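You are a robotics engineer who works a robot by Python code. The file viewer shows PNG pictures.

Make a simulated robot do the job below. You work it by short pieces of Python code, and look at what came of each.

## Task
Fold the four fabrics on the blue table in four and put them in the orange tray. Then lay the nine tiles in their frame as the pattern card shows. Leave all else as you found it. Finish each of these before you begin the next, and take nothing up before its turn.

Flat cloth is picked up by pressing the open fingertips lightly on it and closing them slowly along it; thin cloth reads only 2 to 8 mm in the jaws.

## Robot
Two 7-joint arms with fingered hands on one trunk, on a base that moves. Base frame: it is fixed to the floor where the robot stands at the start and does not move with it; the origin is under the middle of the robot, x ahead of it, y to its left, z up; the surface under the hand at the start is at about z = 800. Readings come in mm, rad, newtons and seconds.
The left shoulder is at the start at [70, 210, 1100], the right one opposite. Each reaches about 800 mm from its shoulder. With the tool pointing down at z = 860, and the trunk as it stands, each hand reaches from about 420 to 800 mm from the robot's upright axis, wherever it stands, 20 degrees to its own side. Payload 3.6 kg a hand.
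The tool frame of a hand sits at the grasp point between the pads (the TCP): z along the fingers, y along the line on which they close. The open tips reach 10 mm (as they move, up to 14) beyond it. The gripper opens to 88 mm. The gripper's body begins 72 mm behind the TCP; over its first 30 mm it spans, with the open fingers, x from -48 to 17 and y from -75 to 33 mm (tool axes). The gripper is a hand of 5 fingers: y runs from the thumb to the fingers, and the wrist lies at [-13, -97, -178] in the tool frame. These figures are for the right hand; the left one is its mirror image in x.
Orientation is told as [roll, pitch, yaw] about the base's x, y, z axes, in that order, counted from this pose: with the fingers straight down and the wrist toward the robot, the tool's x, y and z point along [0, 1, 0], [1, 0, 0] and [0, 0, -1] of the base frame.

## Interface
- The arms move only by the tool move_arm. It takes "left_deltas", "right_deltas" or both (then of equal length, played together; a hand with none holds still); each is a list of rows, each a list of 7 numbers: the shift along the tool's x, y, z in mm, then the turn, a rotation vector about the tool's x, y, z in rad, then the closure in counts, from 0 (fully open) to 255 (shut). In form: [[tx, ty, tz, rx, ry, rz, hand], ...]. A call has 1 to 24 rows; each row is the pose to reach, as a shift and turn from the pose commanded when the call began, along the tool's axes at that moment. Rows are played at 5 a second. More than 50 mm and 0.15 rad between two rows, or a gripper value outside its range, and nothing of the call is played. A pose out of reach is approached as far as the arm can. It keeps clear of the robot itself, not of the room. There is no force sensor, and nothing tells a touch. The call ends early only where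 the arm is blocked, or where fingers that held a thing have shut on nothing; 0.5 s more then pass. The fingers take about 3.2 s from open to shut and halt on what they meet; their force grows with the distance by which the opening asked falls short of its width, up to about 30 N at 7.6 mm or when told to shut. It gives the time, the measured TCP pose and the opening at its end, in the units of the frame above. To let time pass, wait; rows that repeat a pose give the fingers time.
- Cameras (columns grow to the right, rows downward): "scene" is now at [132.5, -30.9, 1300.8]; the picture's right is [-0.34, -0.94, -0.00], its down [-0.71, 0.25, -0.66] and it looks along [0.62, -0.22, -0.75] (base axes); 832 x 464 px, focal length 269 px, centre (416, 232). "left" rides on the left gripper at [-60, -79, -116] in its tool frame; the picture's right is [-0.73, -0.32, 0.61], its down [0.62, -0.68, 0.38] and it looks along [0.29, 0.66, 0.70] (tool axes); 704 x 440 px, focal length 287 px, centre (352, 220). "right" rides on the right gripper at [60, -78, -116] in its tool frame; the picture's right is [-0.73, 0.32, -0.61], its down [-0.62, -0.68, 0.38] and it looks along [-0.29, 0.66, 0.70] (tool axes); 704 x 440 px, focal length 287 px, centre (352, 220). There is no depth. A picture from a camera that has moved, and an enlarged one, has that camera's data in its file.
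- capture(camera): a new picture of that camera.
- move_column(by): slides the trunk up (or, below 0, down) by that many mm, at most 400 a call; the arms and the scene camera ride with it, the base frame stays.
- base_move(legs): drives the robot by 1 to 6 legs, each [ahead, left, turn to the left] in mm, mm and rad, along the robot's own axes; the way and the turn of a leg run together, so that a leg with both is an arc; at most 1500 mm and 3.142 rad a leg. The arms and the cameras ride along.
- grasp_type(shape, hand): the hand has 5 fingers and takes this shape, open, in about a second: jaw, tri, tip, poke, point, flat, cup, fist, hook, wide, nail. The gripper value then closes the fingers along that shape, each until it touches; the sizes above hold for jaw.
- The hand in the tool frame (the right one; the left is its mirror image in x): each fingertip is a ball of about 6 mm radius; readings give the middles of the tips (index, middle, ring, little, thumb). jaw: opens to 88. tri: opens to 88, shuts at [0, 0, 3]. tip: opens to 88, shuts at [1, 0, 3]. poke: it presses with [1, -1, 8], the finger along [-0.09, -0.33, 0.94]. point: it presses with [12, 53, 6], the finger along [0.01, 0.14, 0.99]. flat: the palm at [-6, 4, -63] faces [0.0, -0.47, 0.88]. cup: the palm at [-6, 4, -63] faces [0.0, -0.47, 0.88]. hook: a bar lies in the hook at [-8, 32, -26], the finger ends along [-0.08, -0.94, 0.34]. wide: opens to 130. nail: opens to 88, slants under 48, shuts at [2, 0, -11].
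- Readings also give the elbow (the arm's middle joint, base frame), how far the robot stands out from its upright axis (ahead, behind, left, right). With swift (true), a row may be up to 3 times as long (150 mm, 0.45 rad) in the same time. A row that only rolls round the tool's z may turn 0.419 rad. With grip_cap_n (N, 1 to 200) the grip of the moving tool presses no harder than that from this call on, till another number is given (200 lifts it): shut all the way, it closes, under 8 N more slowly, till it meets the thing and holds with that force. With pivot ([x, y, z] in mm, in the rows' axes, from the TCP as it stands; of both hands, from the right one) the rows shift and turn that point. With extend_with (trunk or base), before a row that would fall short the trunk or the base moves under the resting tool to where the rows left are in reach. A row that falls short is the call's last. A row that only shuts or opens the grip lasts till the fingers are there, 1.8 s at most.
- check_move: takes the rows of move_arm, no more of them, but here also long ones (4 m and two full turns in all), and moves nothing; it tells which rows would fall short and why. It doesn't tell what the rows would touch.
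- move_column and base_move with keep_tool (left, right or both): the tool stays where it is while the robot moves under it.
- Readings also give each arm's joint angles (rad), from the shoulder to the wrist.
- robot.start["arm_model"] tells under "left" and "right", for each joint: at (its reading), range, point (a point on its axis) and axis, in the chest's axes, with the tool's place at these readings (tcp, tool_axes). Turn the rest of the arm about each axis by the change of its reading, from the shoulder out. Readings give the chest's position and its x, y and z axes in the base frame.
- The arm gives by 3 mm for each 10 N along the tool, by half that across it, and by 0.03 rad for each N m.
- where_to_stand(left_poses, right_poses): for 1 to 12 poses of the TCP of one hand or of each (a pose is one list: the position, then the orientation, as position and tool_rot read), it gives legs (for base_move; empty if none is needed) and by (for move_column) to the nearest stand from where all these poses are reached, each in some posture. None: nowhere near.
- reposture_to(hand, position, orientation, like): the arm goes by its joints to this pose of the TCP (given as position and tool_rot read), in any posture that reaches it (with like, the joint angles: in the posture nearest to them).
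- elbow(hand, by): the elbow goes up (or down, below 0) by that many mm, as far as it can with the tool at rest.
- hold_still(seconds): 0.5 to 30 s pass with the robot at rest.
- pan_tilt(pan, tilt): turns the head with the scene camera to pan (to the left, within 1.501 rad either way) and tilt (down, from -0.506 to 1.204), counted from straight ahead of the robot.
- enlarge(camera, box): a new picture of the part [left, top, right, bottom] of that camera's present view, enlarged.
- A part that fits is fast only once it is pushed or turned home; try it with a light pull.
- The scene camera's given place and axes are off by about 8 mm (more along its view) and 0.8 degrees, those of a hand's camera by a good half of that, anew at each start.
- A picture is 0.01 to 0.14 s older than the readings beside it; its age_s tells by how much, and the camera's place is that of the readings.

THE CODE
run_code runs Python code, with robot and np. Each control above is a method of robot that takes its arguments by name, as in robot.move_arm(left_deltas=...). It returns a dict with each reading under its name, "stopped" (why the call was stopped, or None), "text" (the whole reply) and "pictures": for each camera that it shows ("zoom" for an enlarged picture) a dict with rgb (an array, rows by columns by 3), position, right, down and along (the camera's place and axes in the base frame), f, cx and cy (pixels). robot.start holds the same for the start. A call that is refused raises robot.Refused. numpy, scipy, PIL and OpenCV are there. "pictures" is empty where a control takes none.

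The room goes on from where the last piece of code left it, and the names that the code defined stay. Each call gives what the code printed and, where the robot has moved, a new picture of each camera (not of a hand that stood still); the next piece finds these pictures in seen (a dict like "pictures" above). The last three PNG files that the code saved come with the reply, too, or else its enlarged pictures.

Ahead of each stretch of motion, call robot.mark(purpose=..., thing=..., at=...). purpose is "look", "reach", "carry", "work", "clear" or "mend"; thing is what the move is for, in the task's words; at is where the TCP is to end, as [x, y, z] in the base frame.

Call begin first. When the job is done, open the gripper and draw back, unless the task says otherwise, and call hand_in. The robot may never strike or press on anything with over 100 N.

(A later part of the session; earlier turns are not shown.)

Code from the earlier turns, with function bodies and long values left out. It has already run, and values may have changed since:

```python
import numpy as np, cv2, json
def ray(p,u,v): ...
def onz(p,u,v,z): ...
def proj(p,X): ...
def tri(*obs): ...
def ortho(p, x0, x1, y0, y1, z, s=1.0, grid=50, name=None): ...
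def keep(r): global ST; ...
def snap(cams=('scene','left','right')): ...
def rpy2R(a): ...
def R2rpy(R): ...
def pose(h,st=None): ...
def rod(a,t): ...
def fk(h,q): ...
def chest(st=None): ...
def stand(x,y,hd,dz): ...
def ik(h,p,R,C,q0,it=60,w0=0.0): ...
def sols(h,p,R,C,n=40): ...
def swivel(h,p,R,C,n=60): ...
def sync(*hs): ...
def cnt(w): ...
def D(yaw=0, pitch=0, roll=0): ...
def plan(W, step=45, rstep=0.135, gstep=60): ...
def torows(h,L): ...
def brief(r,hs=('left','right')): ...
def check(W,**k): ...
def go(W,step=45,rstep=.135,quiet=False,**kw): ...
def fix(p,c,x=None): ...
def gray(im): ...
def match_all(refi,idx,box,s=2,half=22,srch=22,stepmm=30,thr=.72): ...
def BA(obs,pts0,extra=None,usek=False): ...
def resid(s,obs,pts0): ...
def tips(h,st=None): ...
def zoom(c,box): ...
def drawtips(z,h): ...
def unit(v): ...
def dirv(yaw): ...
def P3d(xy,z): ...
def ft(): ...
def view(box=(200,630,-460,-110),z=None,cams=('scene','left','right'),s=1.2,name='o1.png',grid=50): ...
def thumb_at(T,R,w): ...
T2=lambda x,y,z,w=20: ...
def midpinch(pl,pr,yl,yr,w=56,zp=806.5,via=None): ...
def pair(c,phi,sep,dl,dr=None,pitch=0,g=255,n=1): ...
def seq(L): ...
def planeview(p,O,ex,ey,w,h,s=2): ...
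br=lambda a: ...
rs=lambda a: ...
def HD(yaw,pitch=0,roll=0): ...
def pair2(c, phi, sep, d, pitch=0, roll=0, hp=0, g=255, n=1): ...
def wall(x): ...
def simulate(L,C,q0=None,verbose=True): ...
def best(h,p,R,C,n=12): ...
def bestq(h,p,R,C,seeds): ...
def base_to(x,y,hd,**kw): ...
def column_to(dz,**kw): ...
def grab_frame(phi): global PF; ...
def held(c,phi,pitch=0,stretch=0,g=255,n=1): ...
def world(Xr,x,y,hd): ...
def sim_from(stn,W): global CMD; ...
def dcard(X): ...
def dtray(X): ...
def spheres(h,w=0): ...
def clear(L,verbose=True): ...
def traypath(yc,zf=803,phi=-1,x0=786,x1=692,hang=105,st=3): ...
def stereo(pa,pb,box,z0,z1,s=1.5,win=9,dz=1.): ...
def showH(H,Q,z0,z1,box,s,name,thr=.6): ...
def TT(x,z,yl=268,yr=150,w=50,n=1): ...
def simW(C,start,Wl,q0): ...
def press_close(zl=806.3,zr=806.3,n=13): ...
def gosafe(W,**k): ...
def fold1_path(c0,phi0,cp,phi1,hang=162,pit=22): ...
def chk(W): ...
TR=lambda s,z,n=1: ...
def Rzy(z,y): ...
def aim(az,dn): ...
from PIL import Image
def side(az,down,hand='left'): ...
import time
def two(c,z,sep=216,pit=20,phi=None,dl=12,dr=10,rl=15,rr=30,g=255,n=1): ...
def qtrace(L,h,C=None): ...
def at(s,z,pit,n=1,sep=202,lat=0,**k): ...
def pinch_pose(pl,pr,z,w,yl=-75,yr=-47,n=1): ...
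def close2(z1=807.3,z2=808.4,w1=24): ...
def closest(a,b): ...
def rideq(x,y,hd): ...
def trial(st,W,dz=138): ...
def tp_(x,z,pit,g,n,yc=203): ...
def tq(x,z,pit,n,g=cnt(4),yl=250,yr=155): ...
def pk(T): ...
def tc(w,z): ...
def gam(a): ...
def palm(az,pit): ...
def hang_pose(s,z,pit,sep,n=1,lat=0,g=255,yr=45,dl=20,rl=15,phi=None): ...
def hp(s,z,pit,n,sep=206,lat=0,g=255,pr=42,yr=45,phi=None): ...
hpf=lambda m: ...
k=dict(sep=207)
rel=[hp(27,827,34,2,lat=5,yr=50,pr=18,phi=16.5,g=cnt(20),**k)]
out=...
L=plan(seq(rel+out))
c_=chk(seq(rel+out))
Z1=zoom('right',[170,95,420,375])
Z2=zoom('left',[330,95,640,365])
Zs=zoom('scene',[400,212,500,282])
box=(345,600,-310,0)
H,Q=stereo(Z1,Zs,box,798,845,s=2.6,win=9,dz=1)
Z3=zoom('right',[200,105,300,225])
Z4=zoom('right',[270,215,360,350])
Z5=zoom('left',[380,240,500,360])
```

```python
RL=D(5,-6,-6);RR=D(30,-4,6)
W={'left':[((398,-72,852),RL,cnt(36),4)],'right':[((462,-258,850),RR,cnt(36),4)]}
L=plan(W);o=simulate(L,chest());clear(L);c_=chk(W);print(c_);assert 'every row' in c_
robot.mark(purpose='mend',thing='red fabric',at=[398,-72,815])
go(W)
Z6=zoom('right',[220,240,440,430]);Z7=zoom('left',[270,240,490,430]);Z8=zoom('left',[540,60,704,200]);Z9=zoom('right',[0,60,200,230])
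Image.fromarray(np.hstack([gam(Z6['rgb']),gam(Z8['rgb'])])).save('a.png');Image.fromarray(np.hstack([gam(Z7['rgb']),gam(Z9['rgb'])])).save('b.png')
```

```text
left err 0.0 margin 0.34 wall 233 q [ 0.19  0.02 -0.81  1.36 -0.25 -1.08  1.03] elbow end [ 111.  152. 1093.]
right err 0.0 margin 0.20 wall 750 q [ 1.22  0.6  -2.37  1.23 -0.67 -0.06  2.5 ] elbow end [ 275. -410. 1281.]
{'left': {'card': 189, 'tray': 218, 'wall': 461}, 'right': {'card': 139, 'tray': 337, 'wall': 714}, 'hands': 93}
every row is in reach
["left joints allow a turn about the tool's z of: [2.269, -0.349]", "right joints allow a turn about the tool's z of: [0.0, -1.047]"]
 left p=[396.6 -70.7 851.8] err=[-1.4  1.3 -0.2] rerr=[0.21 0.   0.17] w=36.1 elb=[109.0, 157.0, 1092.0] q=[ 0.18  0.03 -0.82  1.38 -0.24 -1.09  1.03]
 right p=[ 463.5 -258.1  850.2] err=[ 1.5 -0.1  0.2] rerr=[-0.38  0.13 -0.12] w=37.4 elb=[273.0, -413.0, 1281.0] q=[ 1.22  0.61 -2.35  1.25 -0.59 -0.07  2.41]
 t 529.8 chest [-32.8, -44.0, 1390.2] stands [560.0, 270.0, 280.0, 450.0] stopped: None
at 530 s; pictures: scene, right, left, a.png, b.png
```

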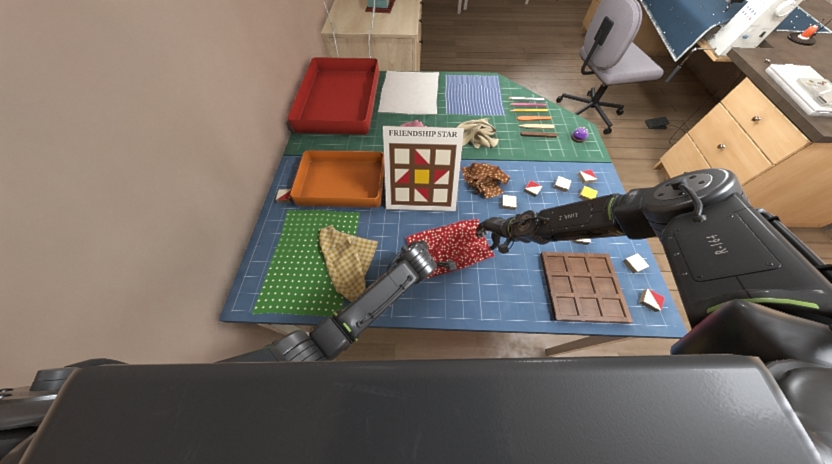

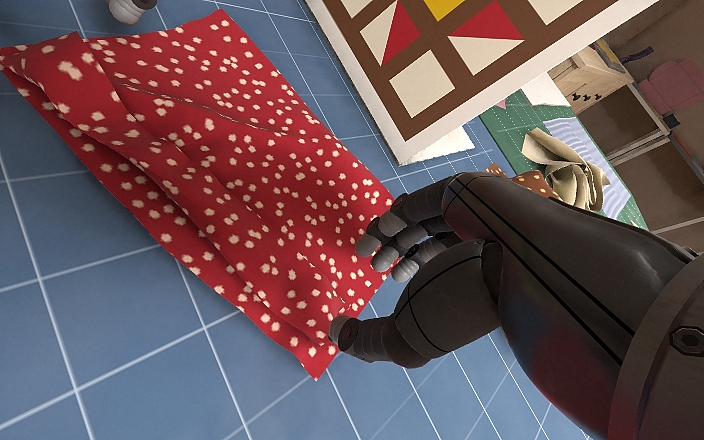

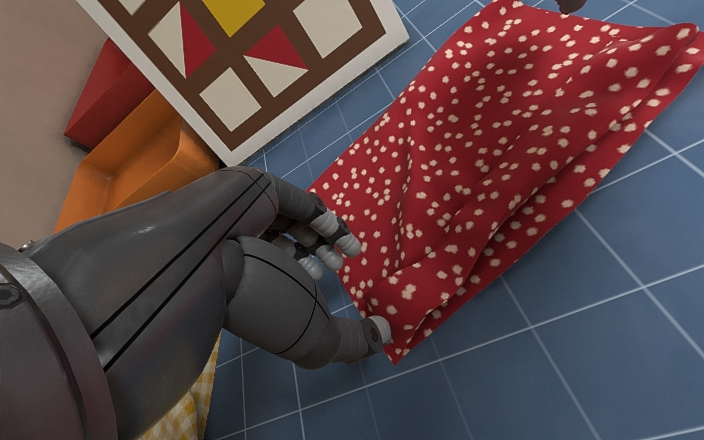

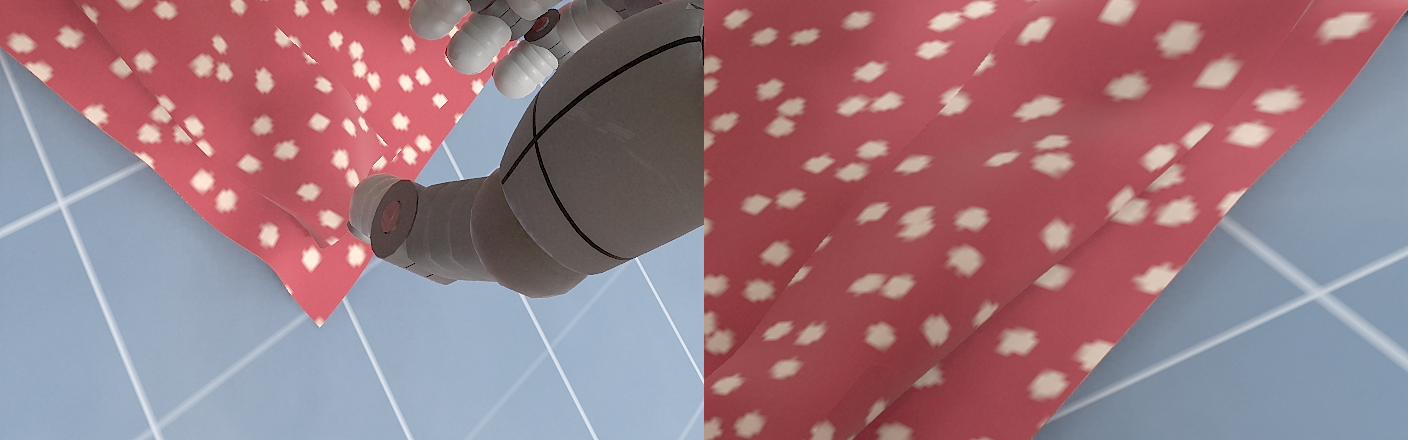

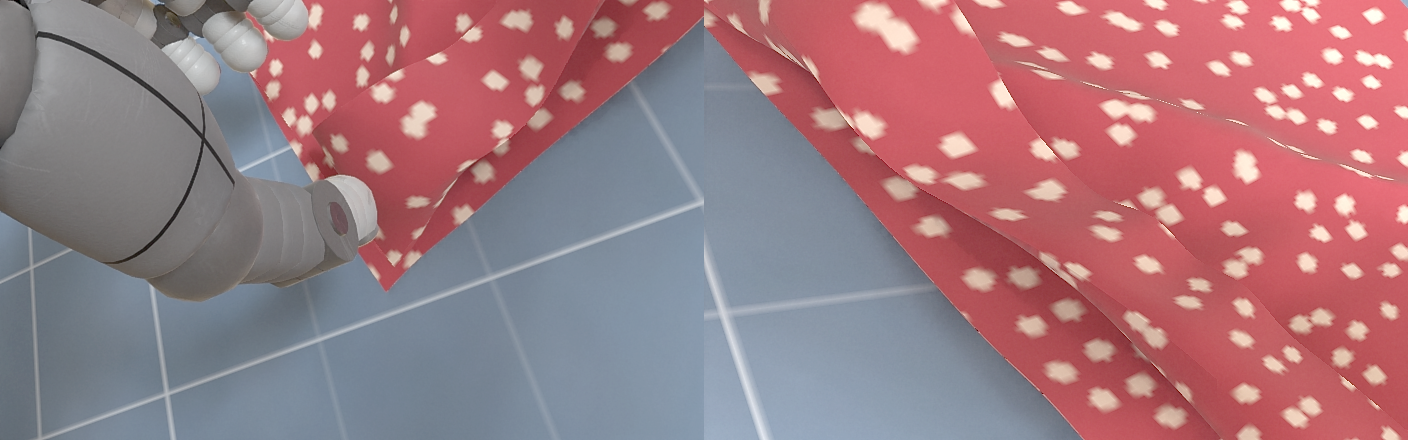

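```python
Pr=fix(snap(['right'])['right'],'right');Pl=fix(snap(['left'])['left'],'left')
box=(425,495,-300,-225)
H,Q=stereo(Z6,Z4,box,798,830,s=7,win=6,dz=.5);showH(H,Q,800,822,box,7,'a.png',thr=.6)
for y in(-245,-255,-265,-272):
    c=int((-225-y)*7);print(y,[(x,int(H[int((495-x)*7),c]-800) if Q[int((495-x)*7),c]>.6 else None) for x in range(436,486,4)])
box2=(355,425,-110,-45)
H2,Q2=stereo(Z7,Z5,box2,798,835,s=7,win=6,dz=.5)
for y in(-62,-70,-80,-90):
    c=int((-45-y)*7);print(y,[(x,int(H2[int((425-x)*7),c]-800) if Q2[int((425-x)*7),c]>.6 else None) for x in range(366,422,4)])
print(tri((Z7,313,131),(Z3,343,47)))
Image.fromarray(np.hstack([gam(ortho(p,425,495,-300,-225,809,7,grid=10)) for p in(Z6,Z4)])).save('b.png')
```

```text
-245 [(436, 18), (440, 18), (444, 3), (448, 3), (452, 3), (456, 6), (460, 5), (464, 5), (468, 4), (472, None), (476, 1), (480, -1), (484, -1)]
-255 [(436, None), (440, None), (444, 7), (448, 6), (452, 7), (456, 8), (460, 8), (464, 8), (468, None), (472, None), (476, 18), (480, 17), (484, -1)]
-265 [(436, 4), (440, None), (444, None), (448, None), (452, 11), (456, 10), (460, 10), (464, None), (468, None), (472, None), (476, 1), (480, None), (484, None)]
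-272 [(436, 5), (440, 18), (444, 18), (448, None), (452, None), (456, None), (460, None), (464, None), (468, None), (472, None), (476, None), (480, None), (484, None)]
-62 [(366, 2), (370, 3), (374, None), (378, None), (382, None), (386, None), (390, None), (394, None), (398, None), (402, None), (406, None), (410, 1), (414, 2), (418, 2)]
-70 [(366, None), (370, 5), (374, None), (378, None), (382, None), (386, 19), (390, 20), (394, 21), (398, 22), (402, None), (406, None), (410, None), (414, 30), (418, 16)]
-80 [(366, 1), (370, 0), (374, 14), (378, 15), (382, 19), (386, 20), (390, 20), (394, 23), (398, 23), (402, 23), (406, None), (410, None), (414, None), (418, None)]
-90 [(366, 1), (370, 1), (374, 0), (378, None), (382, 20), (386, 19), (390, 19), (394, 19), (398, None), (402, None), (406, None), (410, None), (414, None), (418, None)]
(array([400.2 , -60.23, 820.32]), [0.6, 0.6])
at 530 s; pictures: a.png, b.png
```

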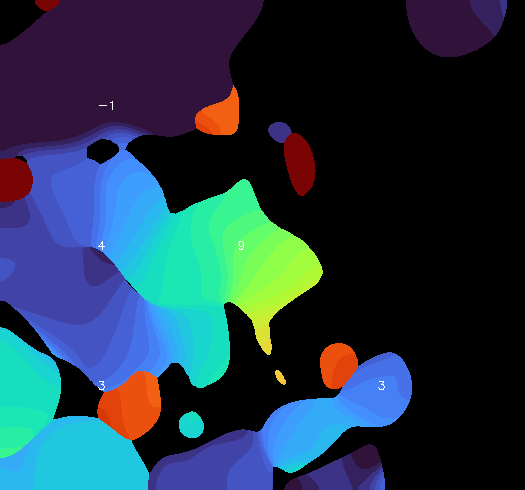

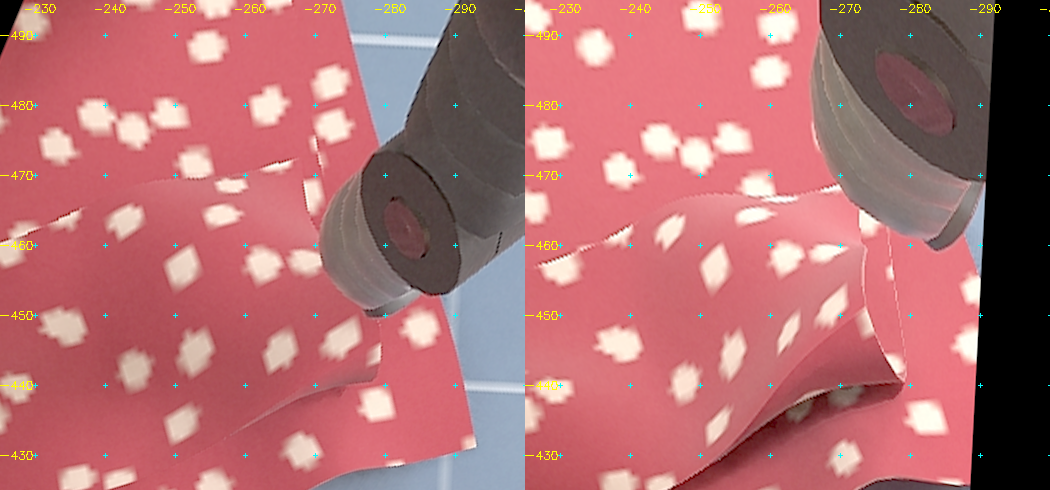

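```python
W={'left':[((392,-72,822),RL,cnt(36),2),((390,-72,814.5),RL,cnt(36),1),((377,-73,816.5),RL,cnt(26),2),((374,-74,825),RL,cnt(14),2),((376,-74,831),RL,255,2),(None,None,255,2)]}
c_=chk(W);print(c_);assert 'every row' in c_
gosafe(W);ft()
Z9=zoom('right',[0,0,240,200]);Image.fromarray(gam(Z9['rgb'])).save('a.png')
Z7=zoom('left',[290,210,470,370]);Image.fromarray(gam(Z7['rgb'])).save('b.png')
```

```text
every row is in reach
["left joints allow a turn about the tool's z of: [1.047, -0.349]"]
 left p=[375.  -72.4 831. ] err=[-1.   1.6  0. ] rerr=[0.09 0.   0.18] w=0.0 elb=[93.0, 155.0, 1088.0] q=[ 0.13  0.03 -0.83  1.35 -0.3  -1.03  1.07]
 t 532.5 chest [-33.4, -44.2, 1390.2] stands [560.0, 270.0, 280.0, 450.0] stopped: None
left [[-4.5, 2.4, 2.8], [9.7, 1.1, 5.7], [23.1, -1.4, 1.8], [35.3, 0.2, -10.4], [0.4, -8.7, 4.1]] z [828.4 824.2 827.  837.6 827.8]
right [[5.4, 23.5, 3.2], [-9.3, 23.7, 3.6], [-22.2, 24.4, 0.3], [-35.5, 26.3, -9.6], [0.0, -24.6, 1.9]] z [845.6 843.6 845.4 853.7 849.4]
at 533 s; pictures: scene, left, a.png, b.png
```

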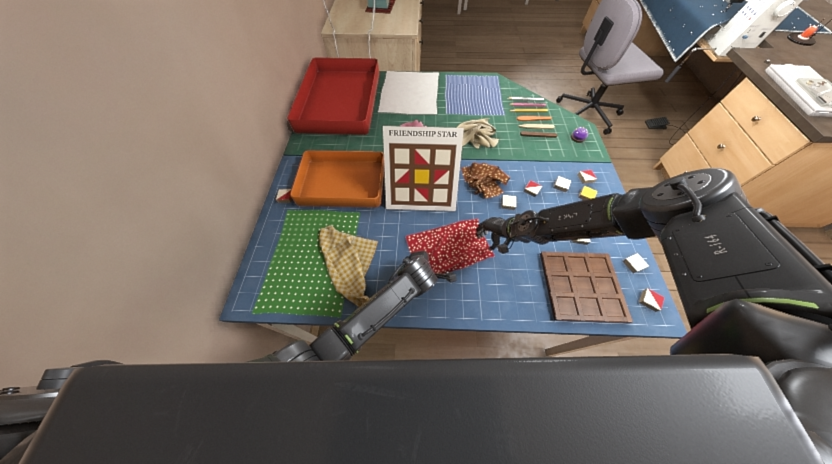

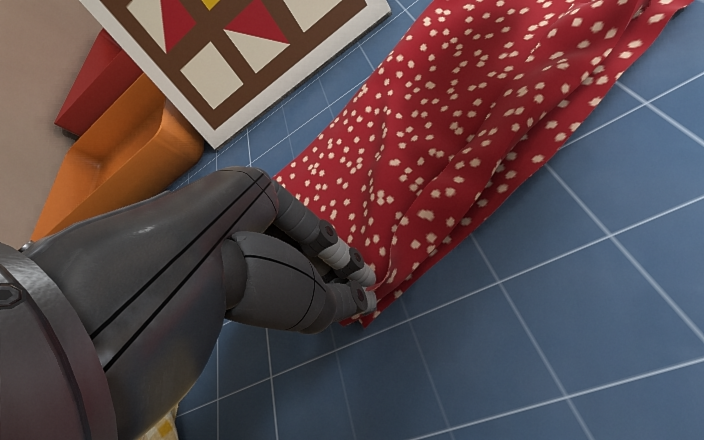

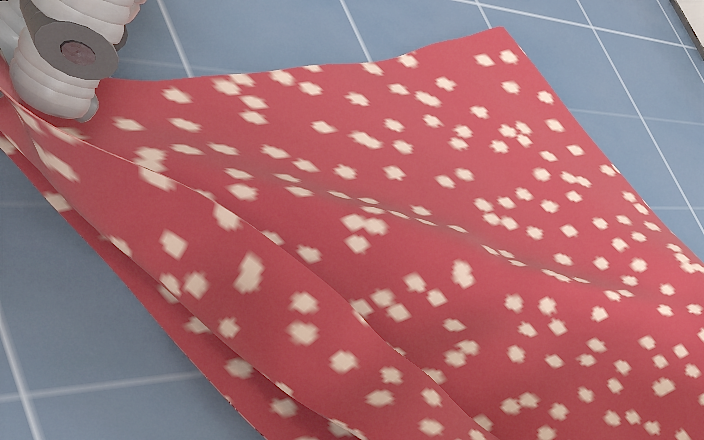

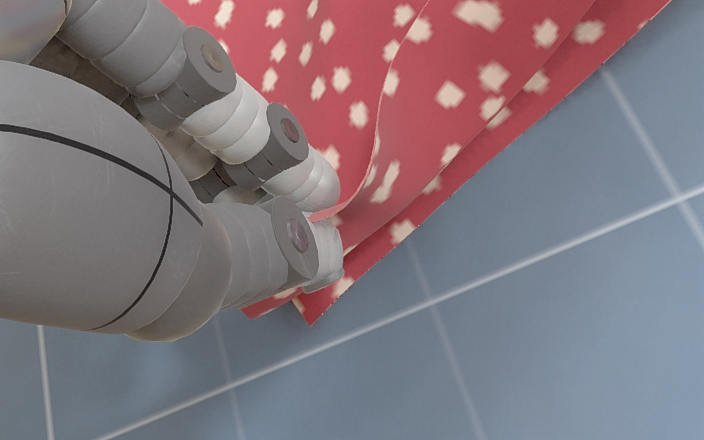

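```python
gosafe({'left':[((400,-78,885),D(5,15,-10),255,4)]})
Z6=zoom('right',[200,220,440,430]);Image.fromarray(gam(Z6['rgb'])).save('a.png')
Z8=zoom('left',[500,0,704,240]);Image.fromarray(gam(Z8['rgb'])).save('b.png')
```

```text
["left joints allow a turn about the tool's z of: [6.109, -0.349]"]
 left p=[398.4 -76.8 884.7] err=[-1.6  1.2 -0.3] rerr=[0.32 0.01 0.24] w=0.0 elb=[67.0, 173.0, 1084.0] q=[ 0.05  0.09 -0.88  1.51 -0.69 -0.9   1.31]
 t 537.7 chest [-33.7, -44.1, 1390.3] stands [560.0, 270.0, 280.0, 450.0] stopped: None
at 538 s; pictures: scene, left, a.png, b.png
```

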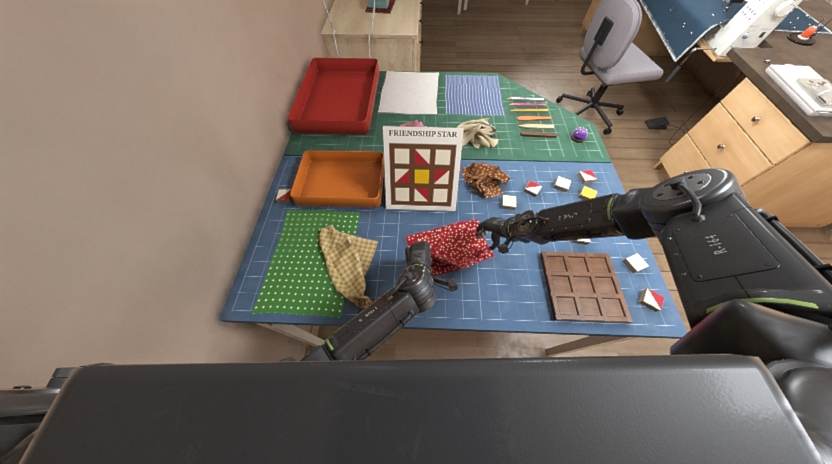

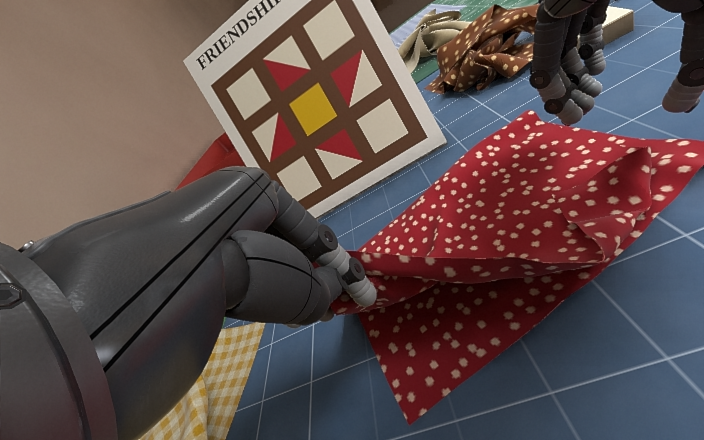

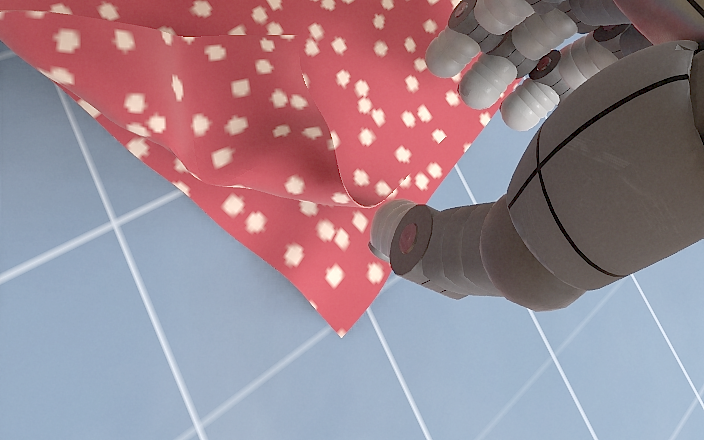

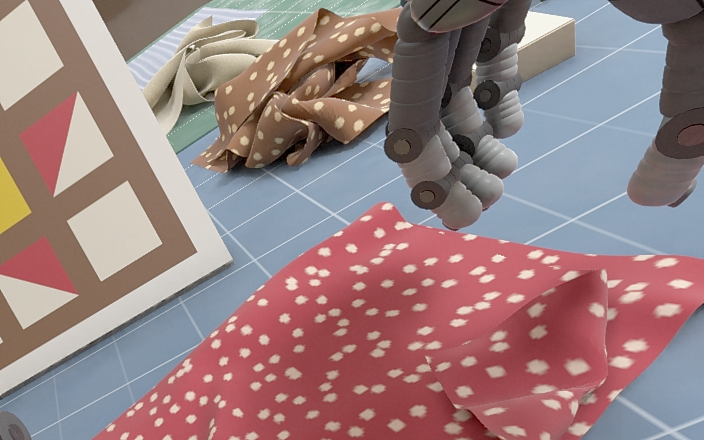

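```python
for k,(a,b) in {'tip':((297,37),(425,357)),'crest':((365,206),(607,270)),'e2':((177,37),(478,400)),'d1':((240,88),(487,375)),'d2':((296,185),(567,303)),'d3':((222,157),(571,367)),'d4':((237,125),(538,365))}.items():
    X,e=tri((Z6,*a),(Z8,*b));print(k,X.round(),e)
Pl=fix(snap(['left'])['left'],'left');Z10=zoom('left',[540,130,670,275]);Image.fromarray(gam(Z10['rgb'])).save('b.png')
Pr=fix(snap(['right'])['right'],'right');Image.fromarray(gam(Pr['rgb'])).save('a.png')
Zs=zoom('scene',[440,215,505,275]);Image.fromarray(gam(Zs['rgb'])).save('c.png')
```

```text
tip [ 464. -211.  803.] [0.1, 0.1]
crest [ 450. -267.  816.] [0.5, 0.5]
e2 [ 423. -203.  820.] [1.1, 1.1]
d1 [ 439. -219.  805.] [1.1, 1.1]
d2 [ 438. -249.  818.] [4.0, 4.0]
d3 [ 424. -235.  810.] [0.8, 0.8]
d4 [ 431. -229.  810.] [0.2, 0.2]
at 538 s; pictures: b.png, a.png, c.png
```

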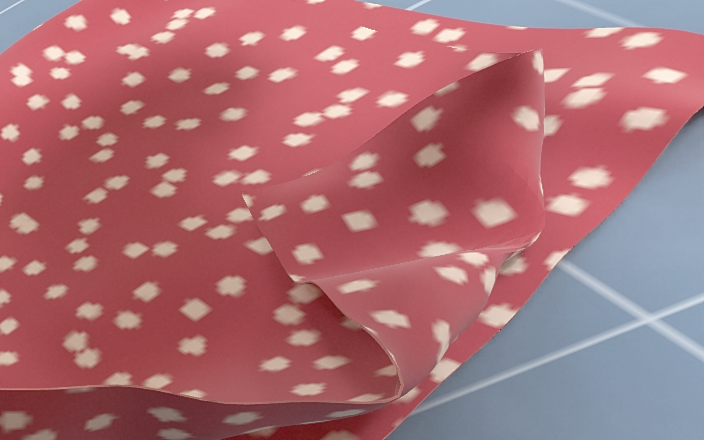

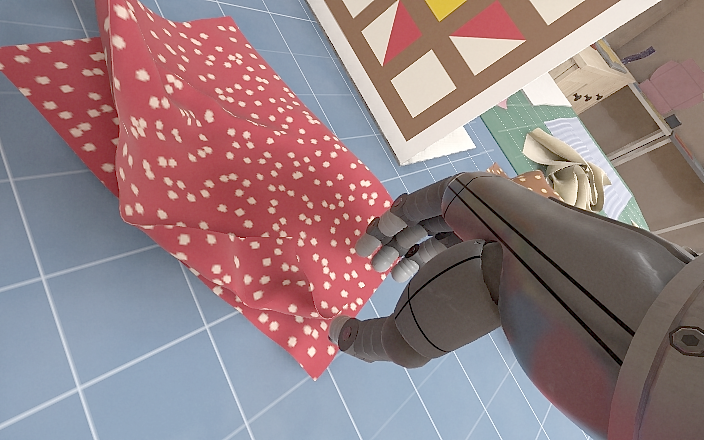

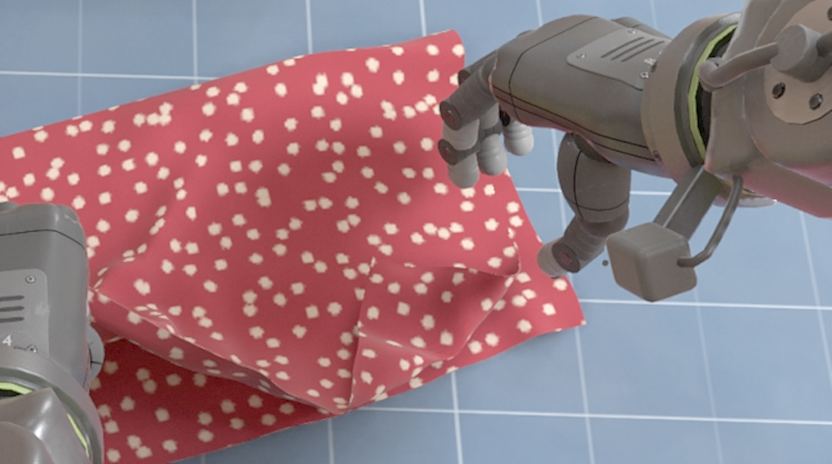

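```python
W={'left':[((450,-90,990),D(0,35,-10),255,3),((490,-95,1130),D(-8,55,-10),255,4),((500,-95,1255),D(-15,66,-10),255,3)],
   'right':[((460,-300,900),D(45,15,12),cnt(50),3),((450,-330,980),side(62,30,'right'),cnt(58),4),((440,-310,1040),side(72,14,'right'),cnt(58),3)]}
L=plan(W);o=simulate(L,chest());clear(L);c_=chk(W);print(c_);assert 'every row' in c_
robot.mark(purpose='mend',thing='red fabric',at=[500,-95,1255])
go(W);time.sleep(1)
Zs=zoom('scene',[380,90,520,250]);Image.fromarray(gam(Zs['rgb'])).save('a.png')
Pr=fix(snap(['right'])['right'],'right');Image.fromarray(gam(Pr['rgb'])).save('b.png')
```

```text
left err 0.0 margin 0.49 wall 200 q [ 0.44  0.27 -0.88  2.02 -0.77 -0.68  1.17] elbow end [ 180.  229. 1126.]
right err 0.0 margin 0.56 wall 777 q [-0.05  1.04 -0.55  1.62  0.22  0.37  2.06] elbow end [  51. -510. 1222.]
{'left': {'card': 219, 'tray': 242, 'wall': 437}, 'right': {'card': 148, 'tray': 348, 'wall': 725}, 'hands': 127}
every row is in reach
["left joints allow a turn about the tool's z of: [2.618, -0.698]", "right joints allow a turn about the tool's z of: [0.524, -1.047]"]
 left p=[ 499.6  -94.6 1254.7] err=[-0.4  0.4 -0.3] rerr=[ 0.27 -0.1  -0.09] w=0.0 elb=[176.0, 230.0, 1125.0] q=[ 0.43  0.28 -0.87  2.04 -0.75 -0.68  1.16]
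 right p=[ 440.9 -309.5 1040. ] err=[0.9 0.5 0. ] rerr=[ 0.04 -0.08  0.11] w=55.6 elb=[50.0, -511.0, 1222.0] q=[-0.05  1.04 -0.55  1.63  0.22  0.36  2.05]
 t 541.9 chest [-34.0, -44.5, 1390.2] stands [560.0, 270.0, 340.0, 540.0] stopped: None
at 543 s; pictures: scene, right, left, a.png, b.png
```

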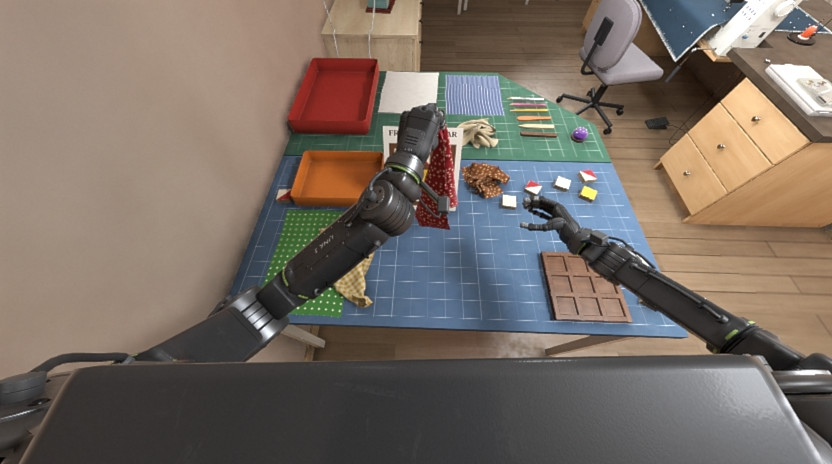

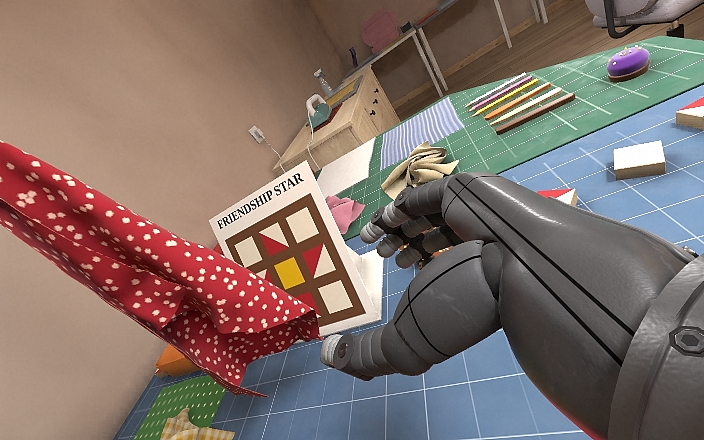

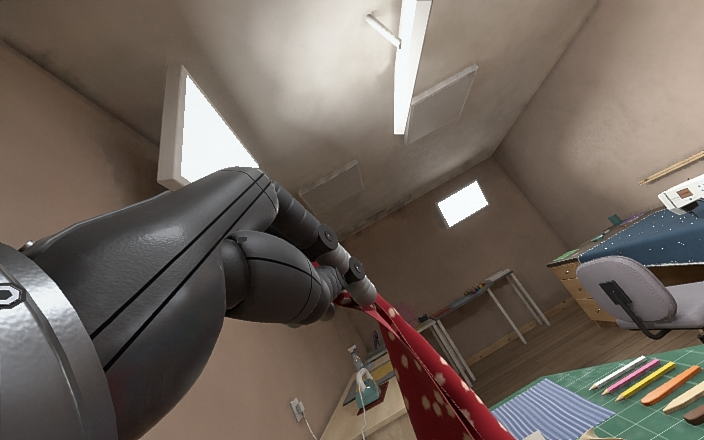

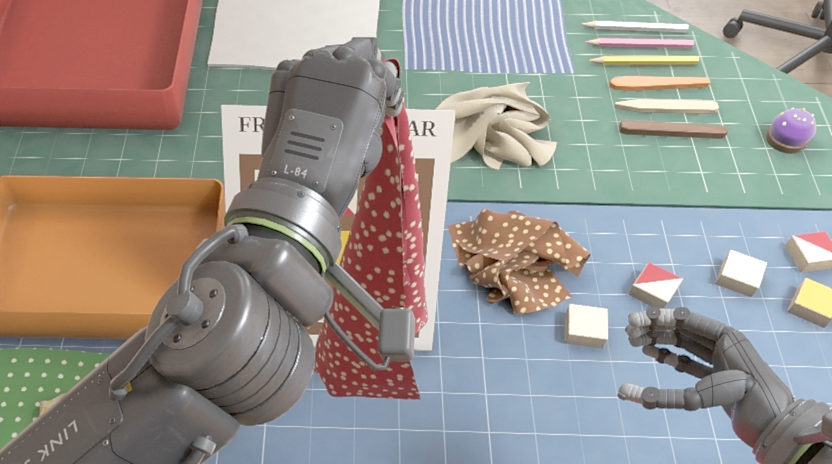

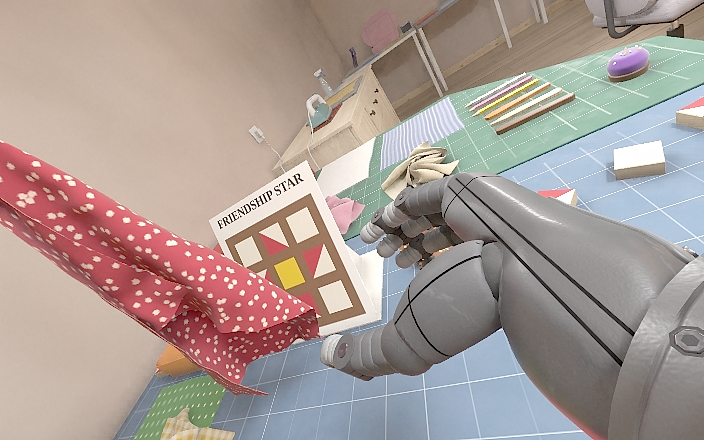

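```python
Z1=zoom('right',[60,210,330,410]);Image.fromarray(gam(Z1['rgb'])).save('b.png')
Zs=zoom('scene',[410,140,480,235]);Image.fromarray(gam(Zs['rgb'])).save('a.png')
Z2=zoom('right',[0,130,200,330]);Image.fromarray(gam(Z2['rgb'])).save('c.png');ft()
```

```text
left [[-4.2, -8.5, -0.7], [10.5, 3.7, 5.4], [23.1, -1.4, 1.8], [35.3, 0.2, -10.4], [2.4, 11.0, -3.8]] z [1247.5 1255.1 1251.  1256.5 1266.1]
right [[4.6, 34.8, 3.1], [-10.0, 34.8, 2.8], [-23.4, 35.6, 0.1], [-35.1, 35.4, -10.5], [-0.3, -34.5, 2.5]] z [1043.6 1029.5 1017.2 1008.4 1039.2]
at 547 s; pictures: b.png, a.png, c.png
```

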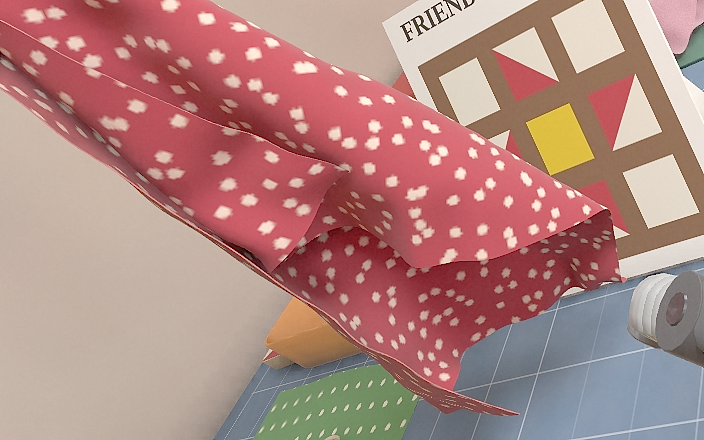

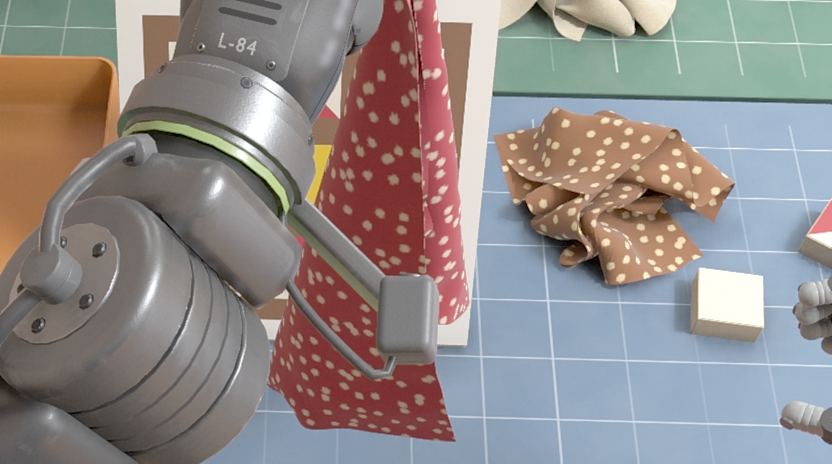

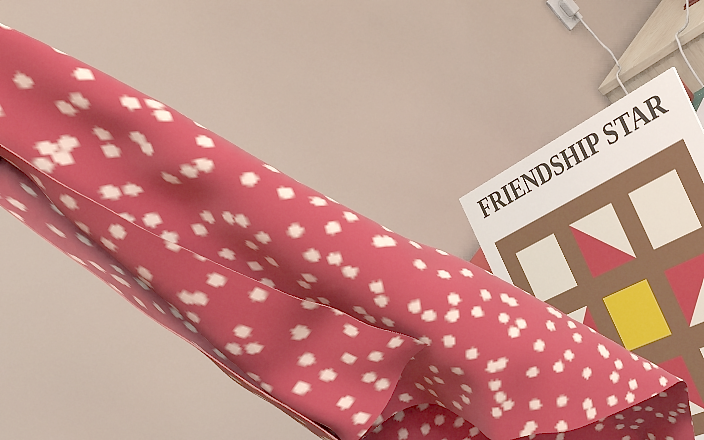

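```python
A=pose('left')[0];o,d=ray(Z1,350,170);print([((o+d*t).round().tolist(),round(np.linalg.norm(o+d*t-A))) for t in(290,310,330,350)])
W={'left':[((480,-75,1258),D(-58,66,-10),255,7)],'right':[((500,-225,1040),side(100,14,'right'),cnt(50),7)]}
L=plan(W);o=simulate(L,chest());clear(L);c_=chk(W);print(c_);assert 'every row' in c_ and o['left']['wall']>10
robot.mark(purpose='reach',thing='red fabric',at=[500,-225,1040])
go(W);time.sleep(1.5)
Zs=zoom('scene',[400,140,490,240]);Image.fromarray(gam(Zs['rgb'])).save('a.png')
Z1=zoom('right',[40,150,360,420]);Image.fromarray(gam(Z1['rgb'])).save('b.png')
```

```text
[([494.0, -146.0, 1059.0], 202), ([505.0, -130.0, 1054.0], 204), ([516.0, -114.0, 1049.0], 208), ([527.0, -99.0, 1043.0], 213)]
left err 0.0 margin 0.48 wall 95 q [ 0.73  0.65 -0.96  1.83 -0.32  0.23  1.39] elbow end [ 219.  333. 1208.]
right err 0.0 margin 0.51 wall 837 q [ 0.68  0.82 -1.16  1.12 -0.2   0.81  2.49] elbow end [ 187. -459. 1220.]
{'left': {'card': 317, 'tray': 388, 'wall': 317}, 'right': {'card': 163, 'tray': 348, 'wall': 693}, 'hands': 240}
every row is in reach
["left joints allow a turn about the tool's z of: [4.538, -2.618]", "right joints allow a turn about the tool's z of: [0.349, -0.524]"]
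 left p=[ 479.9  -74.2 1257.9] err=[-0.1  0.8 -0.1] rerr=[ 0.22 -0.07 -0.05] w=0.0 elb=[218.0, 337.0, 1211.0] q=[ 0.74  0.66 -0.97  1.85 -0.28  0.23  1.36]
 right p=[ 502.  -225.  1039.5] err=[ 2.   0.  -0.5] rerr=[0.05 0.09 0.1 ] w=49.7 elb=[186.0, -460.0, 1220.0] q=[ 0.68  0.82 -1.17  1.13 -0.2   0.81  2.49]
 t 550.1 chest [-32.9, -43.5, 1390.2] stands [600.0, 270.0, 460.0, 490.0] stopped: None
at 552 s; pictures: scene, right, left, a.png, b.png
```

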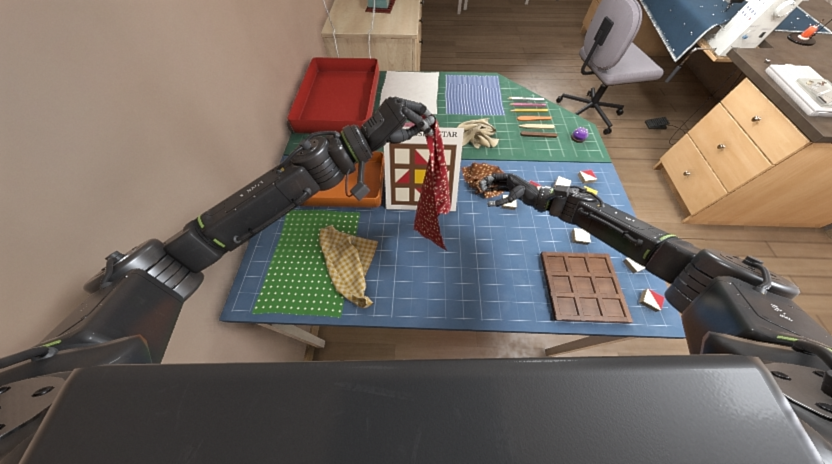

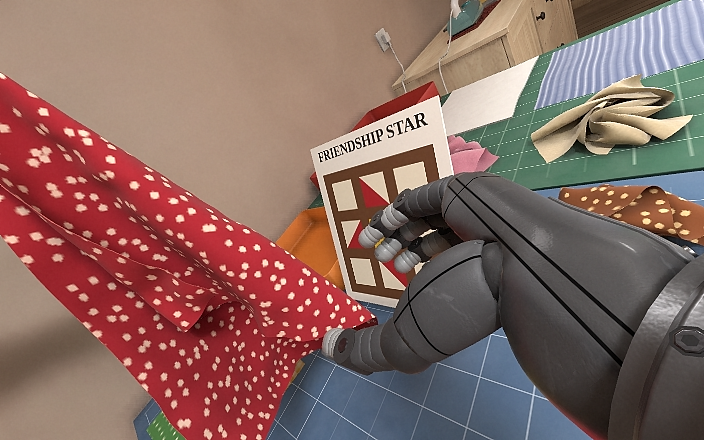

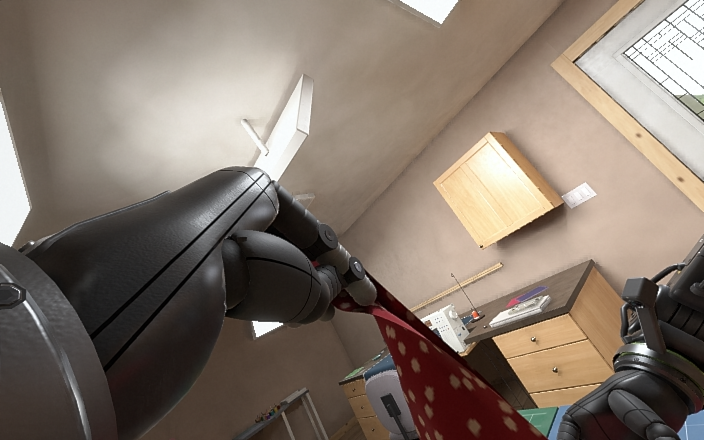

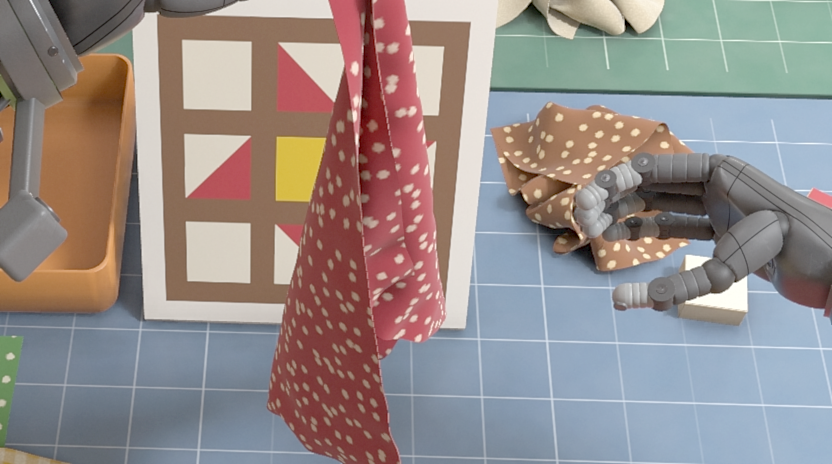

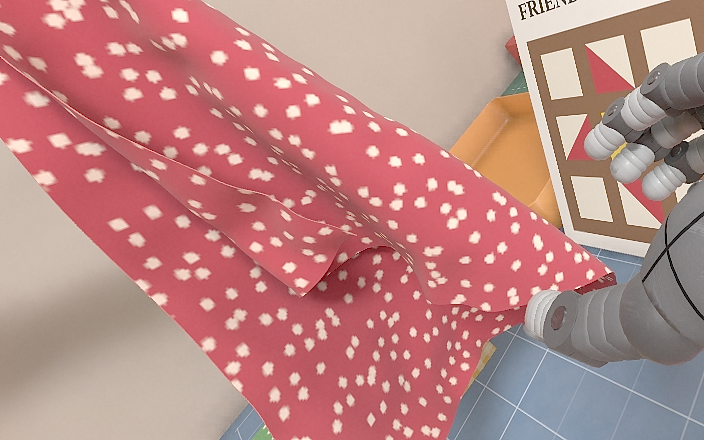

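```python
P=snap()
for c in P: P[c]=fix(P[c],c)
Image.fromarray(P['scene']['rgb']).save('a.png')
Image.fromarray(P['right']['rgb']).save('b.png')
Image.fromarray(P['left']['rgb']).save('c.png')
print(pose('left'),pose('right'))
```

```text
(array([ 479.9,  -74.2, 1257.9]), array([[ 0.92,  0.22,  0.33],
       [ 0.39, -0.35, -0.85],
       [-0.07,  0.91, -0.4 ]])) (array([ 502. , -225. , 1039.5]), array([[-0.04,  0.98, -0.17],
       [ 0.24,  0.17,  0.96],
       [ 0.97, -0.  , -0.24]]))
at 552 s; pictures: a.png, b.png, c.png
```

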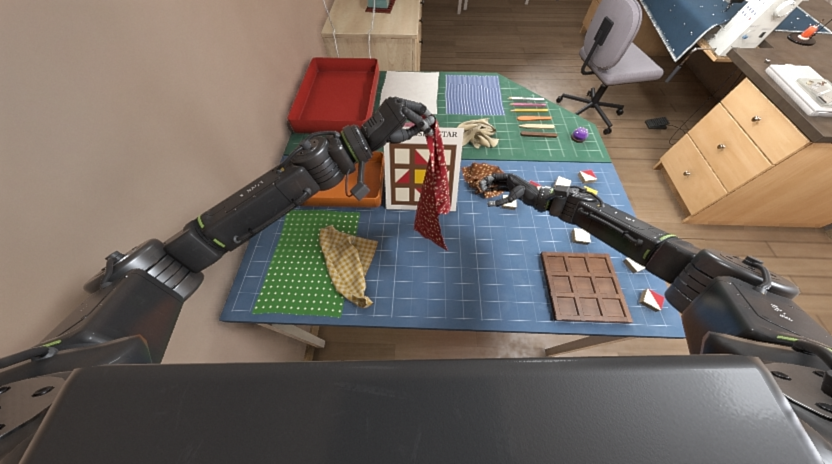

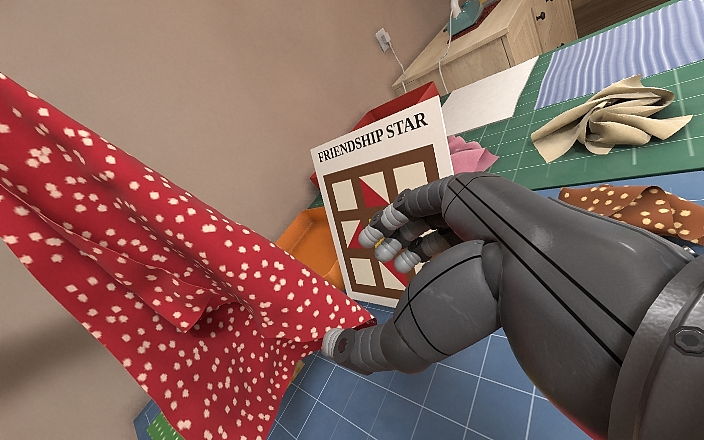

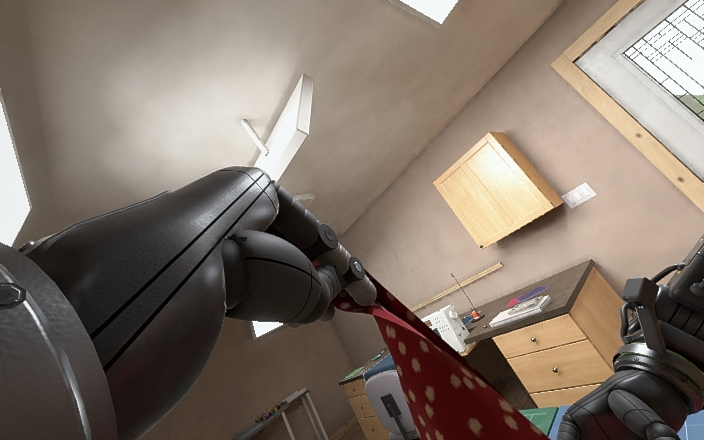

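```python
Zr=zoom('right',[60,190,300,380]);Zs2=zoom('scene',[405,150,475,255])
print(Zr['rgb'].shape,Zs2['rgb'].shape)
Image.fromarray(gam(Zr['rgb'])).save('a.png');Image.fromarray(gam(Zs2['rgb'])).save('b.png')
print(Zs['rgb'].shape,Z1['rgb'].shape)
print(tri((Z1,352,232),(Zs,405,238)),tri((Z1,302,296),(Zs,375,290)))
```

```text
(440, 704, 3) (464, 832, 3)
(464, 832, 3) (440, 704, 3)
(array([ 477.56, -111.41, 1065.64]), [8.3, 8.3]) (array([ 448.43,  -95.91, 1059.56]), [9.4, 9.4])
at 552 s; pictures: a.png, b.png
```

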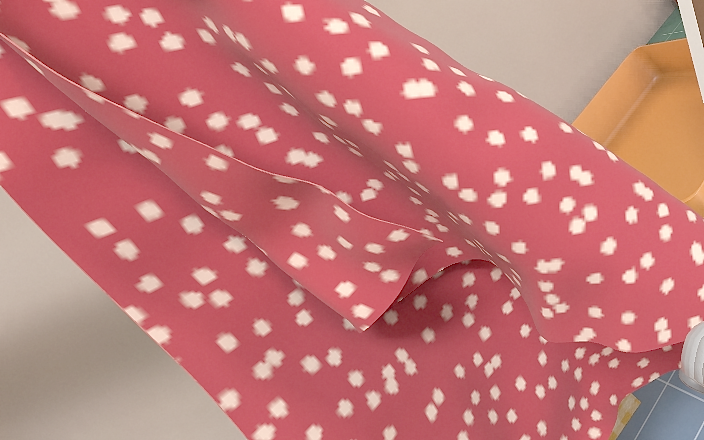

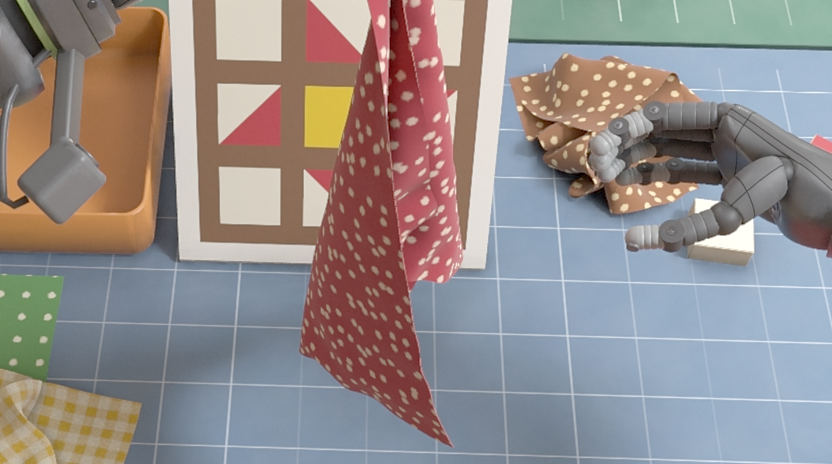

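```python
pl=pose('left')[0]
for nm,(u,v) in dict(tip=(452,445),fold=(302,352),mid=(408,280)).items():
    o,d=ray(Zs2,u,v)
    for t in np.arange(560,800,20):
        X=o+d*t
        print(nm,t,X.round(),round(np.linalg.norm(X-pl)),proj(P['right'],X).round())
```

```text
tip 560 [ 325. -111. 1076.] 242 [-58. 561.]
tip 580 [ 334. -114. 1058.] 250 [ 10. 546.]
tip 600 [ 342. -116. 1041.] 261 [ 67. 534.]
tip 620 [ 351. -119. 1023.] 272 [116. 523.]
tip 640 [ 359. -121. 1005.] 284 [158. 514.]
tip 660 [ 368. -123.  987.] 297 [196. 506.]
tip 680 [ 377. -126.  969.] 311 [229. 498.]
tip 700 [ 385. -128.  951.] 326 [258. 492.]
tip 720 [ 394. -131.  933.] 341 [284. 486.]
tip 740 [ 402. -133.  915.] 356 [308. 481.]
tip 760 [ 411. -136.  897.] 372 [329. 476.]
tip 780 [ 419. -138.  880.] 388 [348. 472.]
fold 560 [ 366.  -42. 1094.] 202 [ 22. 390.]
fold 580 [ 376.  -42. 1076.] 212 [ 65. 386.]
fold 600 [ 387.  -42. 1059.] 222 [102. 382.]
fold 620 [ 397.  -42. 1042.] 234 [134. 379.]
fold 640 [ 407.  -42. 1024.] 247 [163. 376.]
fold 660 [ 417.  -42. 1007.] 261 [189. 374.]
fold 680 [427. -42. 990.] 275 [213. 372.]
fold 700 [437. -42. 973.] 290 [234. 370.]
fold 720 [447. -42. 955.] 306 [253. 368.]
fold 740 [457. -42. 938.] 322 [271. 366.]
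fold 760 [467. -42. 921.] 339 [287. 364.]
fold 780 [477. -42. 903.] 356 [302. 363.]
mid 560 [ 393.  -92. 1113.] 170 [ 27. 353.]
mid 580 [ 404.  -94. 1096.] 179 [ 77. 350.]
mid 600 [ 415.  -95. 1080.] 191 [120. 347.]
mid 620 [ 426.  -97. 1063.] 203 [158. 344.]
mid 640 [ 437.  -99. 1047.] 217 [191. 342.]
mid 660 [ 448. -101. 1030.] 232 [220. 340.]
mid 680 [ 460. -103. 1013.] 247 [247. 338.]
mid 700 [ 471. -104.  997.] 263 [270. 337.]
mid 720 [ 482. -106.  980.] 279 [292. 335.]
mid 740 [ 493. -108.  964.] 296 [311. 334.]
mid 760 [ 504. -110.  947.] 314 [329. 332.]
mid 780 [ 515. -111.  931.] 331 [345. 331.]
at 552 s; pictures: none, as the robot has not moved
```

```python
W={'right':[((450,-235,1005),side(98,10,'right'),cnt(55)),((385,-220,972),side(95,6,'right'),cnt(60))]}
print(chk(W));simulate(plan(W),chest())
robot.mark(purpose='reach',thing='red fabric, second corner',at=[385,-220,972])
go(W)
P2=snap(('scene','right'))
for c in P2:P2[c]=fix(P2[c],c)
Zs3=zoom('scene',[405,190,475,265]);Image.fromarray(gam(Zs3['rgb'])).save('a.png')
```

```text
every row is in reach
right err 0.0 margin 0.57 wall 832 q [ 0.23  0.85 -0.98  1.27  0.03  0.83  2.14] elbow end [ 102. -467. 1181.]
["right joints allow a turn about the tool's z of: [0.698, -0.524]"]
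 right p=[ 386.6 -220.   971.4] err=[ 1.6  0.  -0.6] rerr=[-0.19 -0.12  0.02] w=57.6 elb=[100.0, -468.0, 1180.0] q=[ 0.24  0.85 -0.98  1.28  0.03  0.82  2.13]
 t 553.5 chest [-34.1, -43.5, 1390.2] stands [560.0, 270.0, 450.0, 500.0] stopped: None
at 554 s; pictures: scene, right, a.png
```

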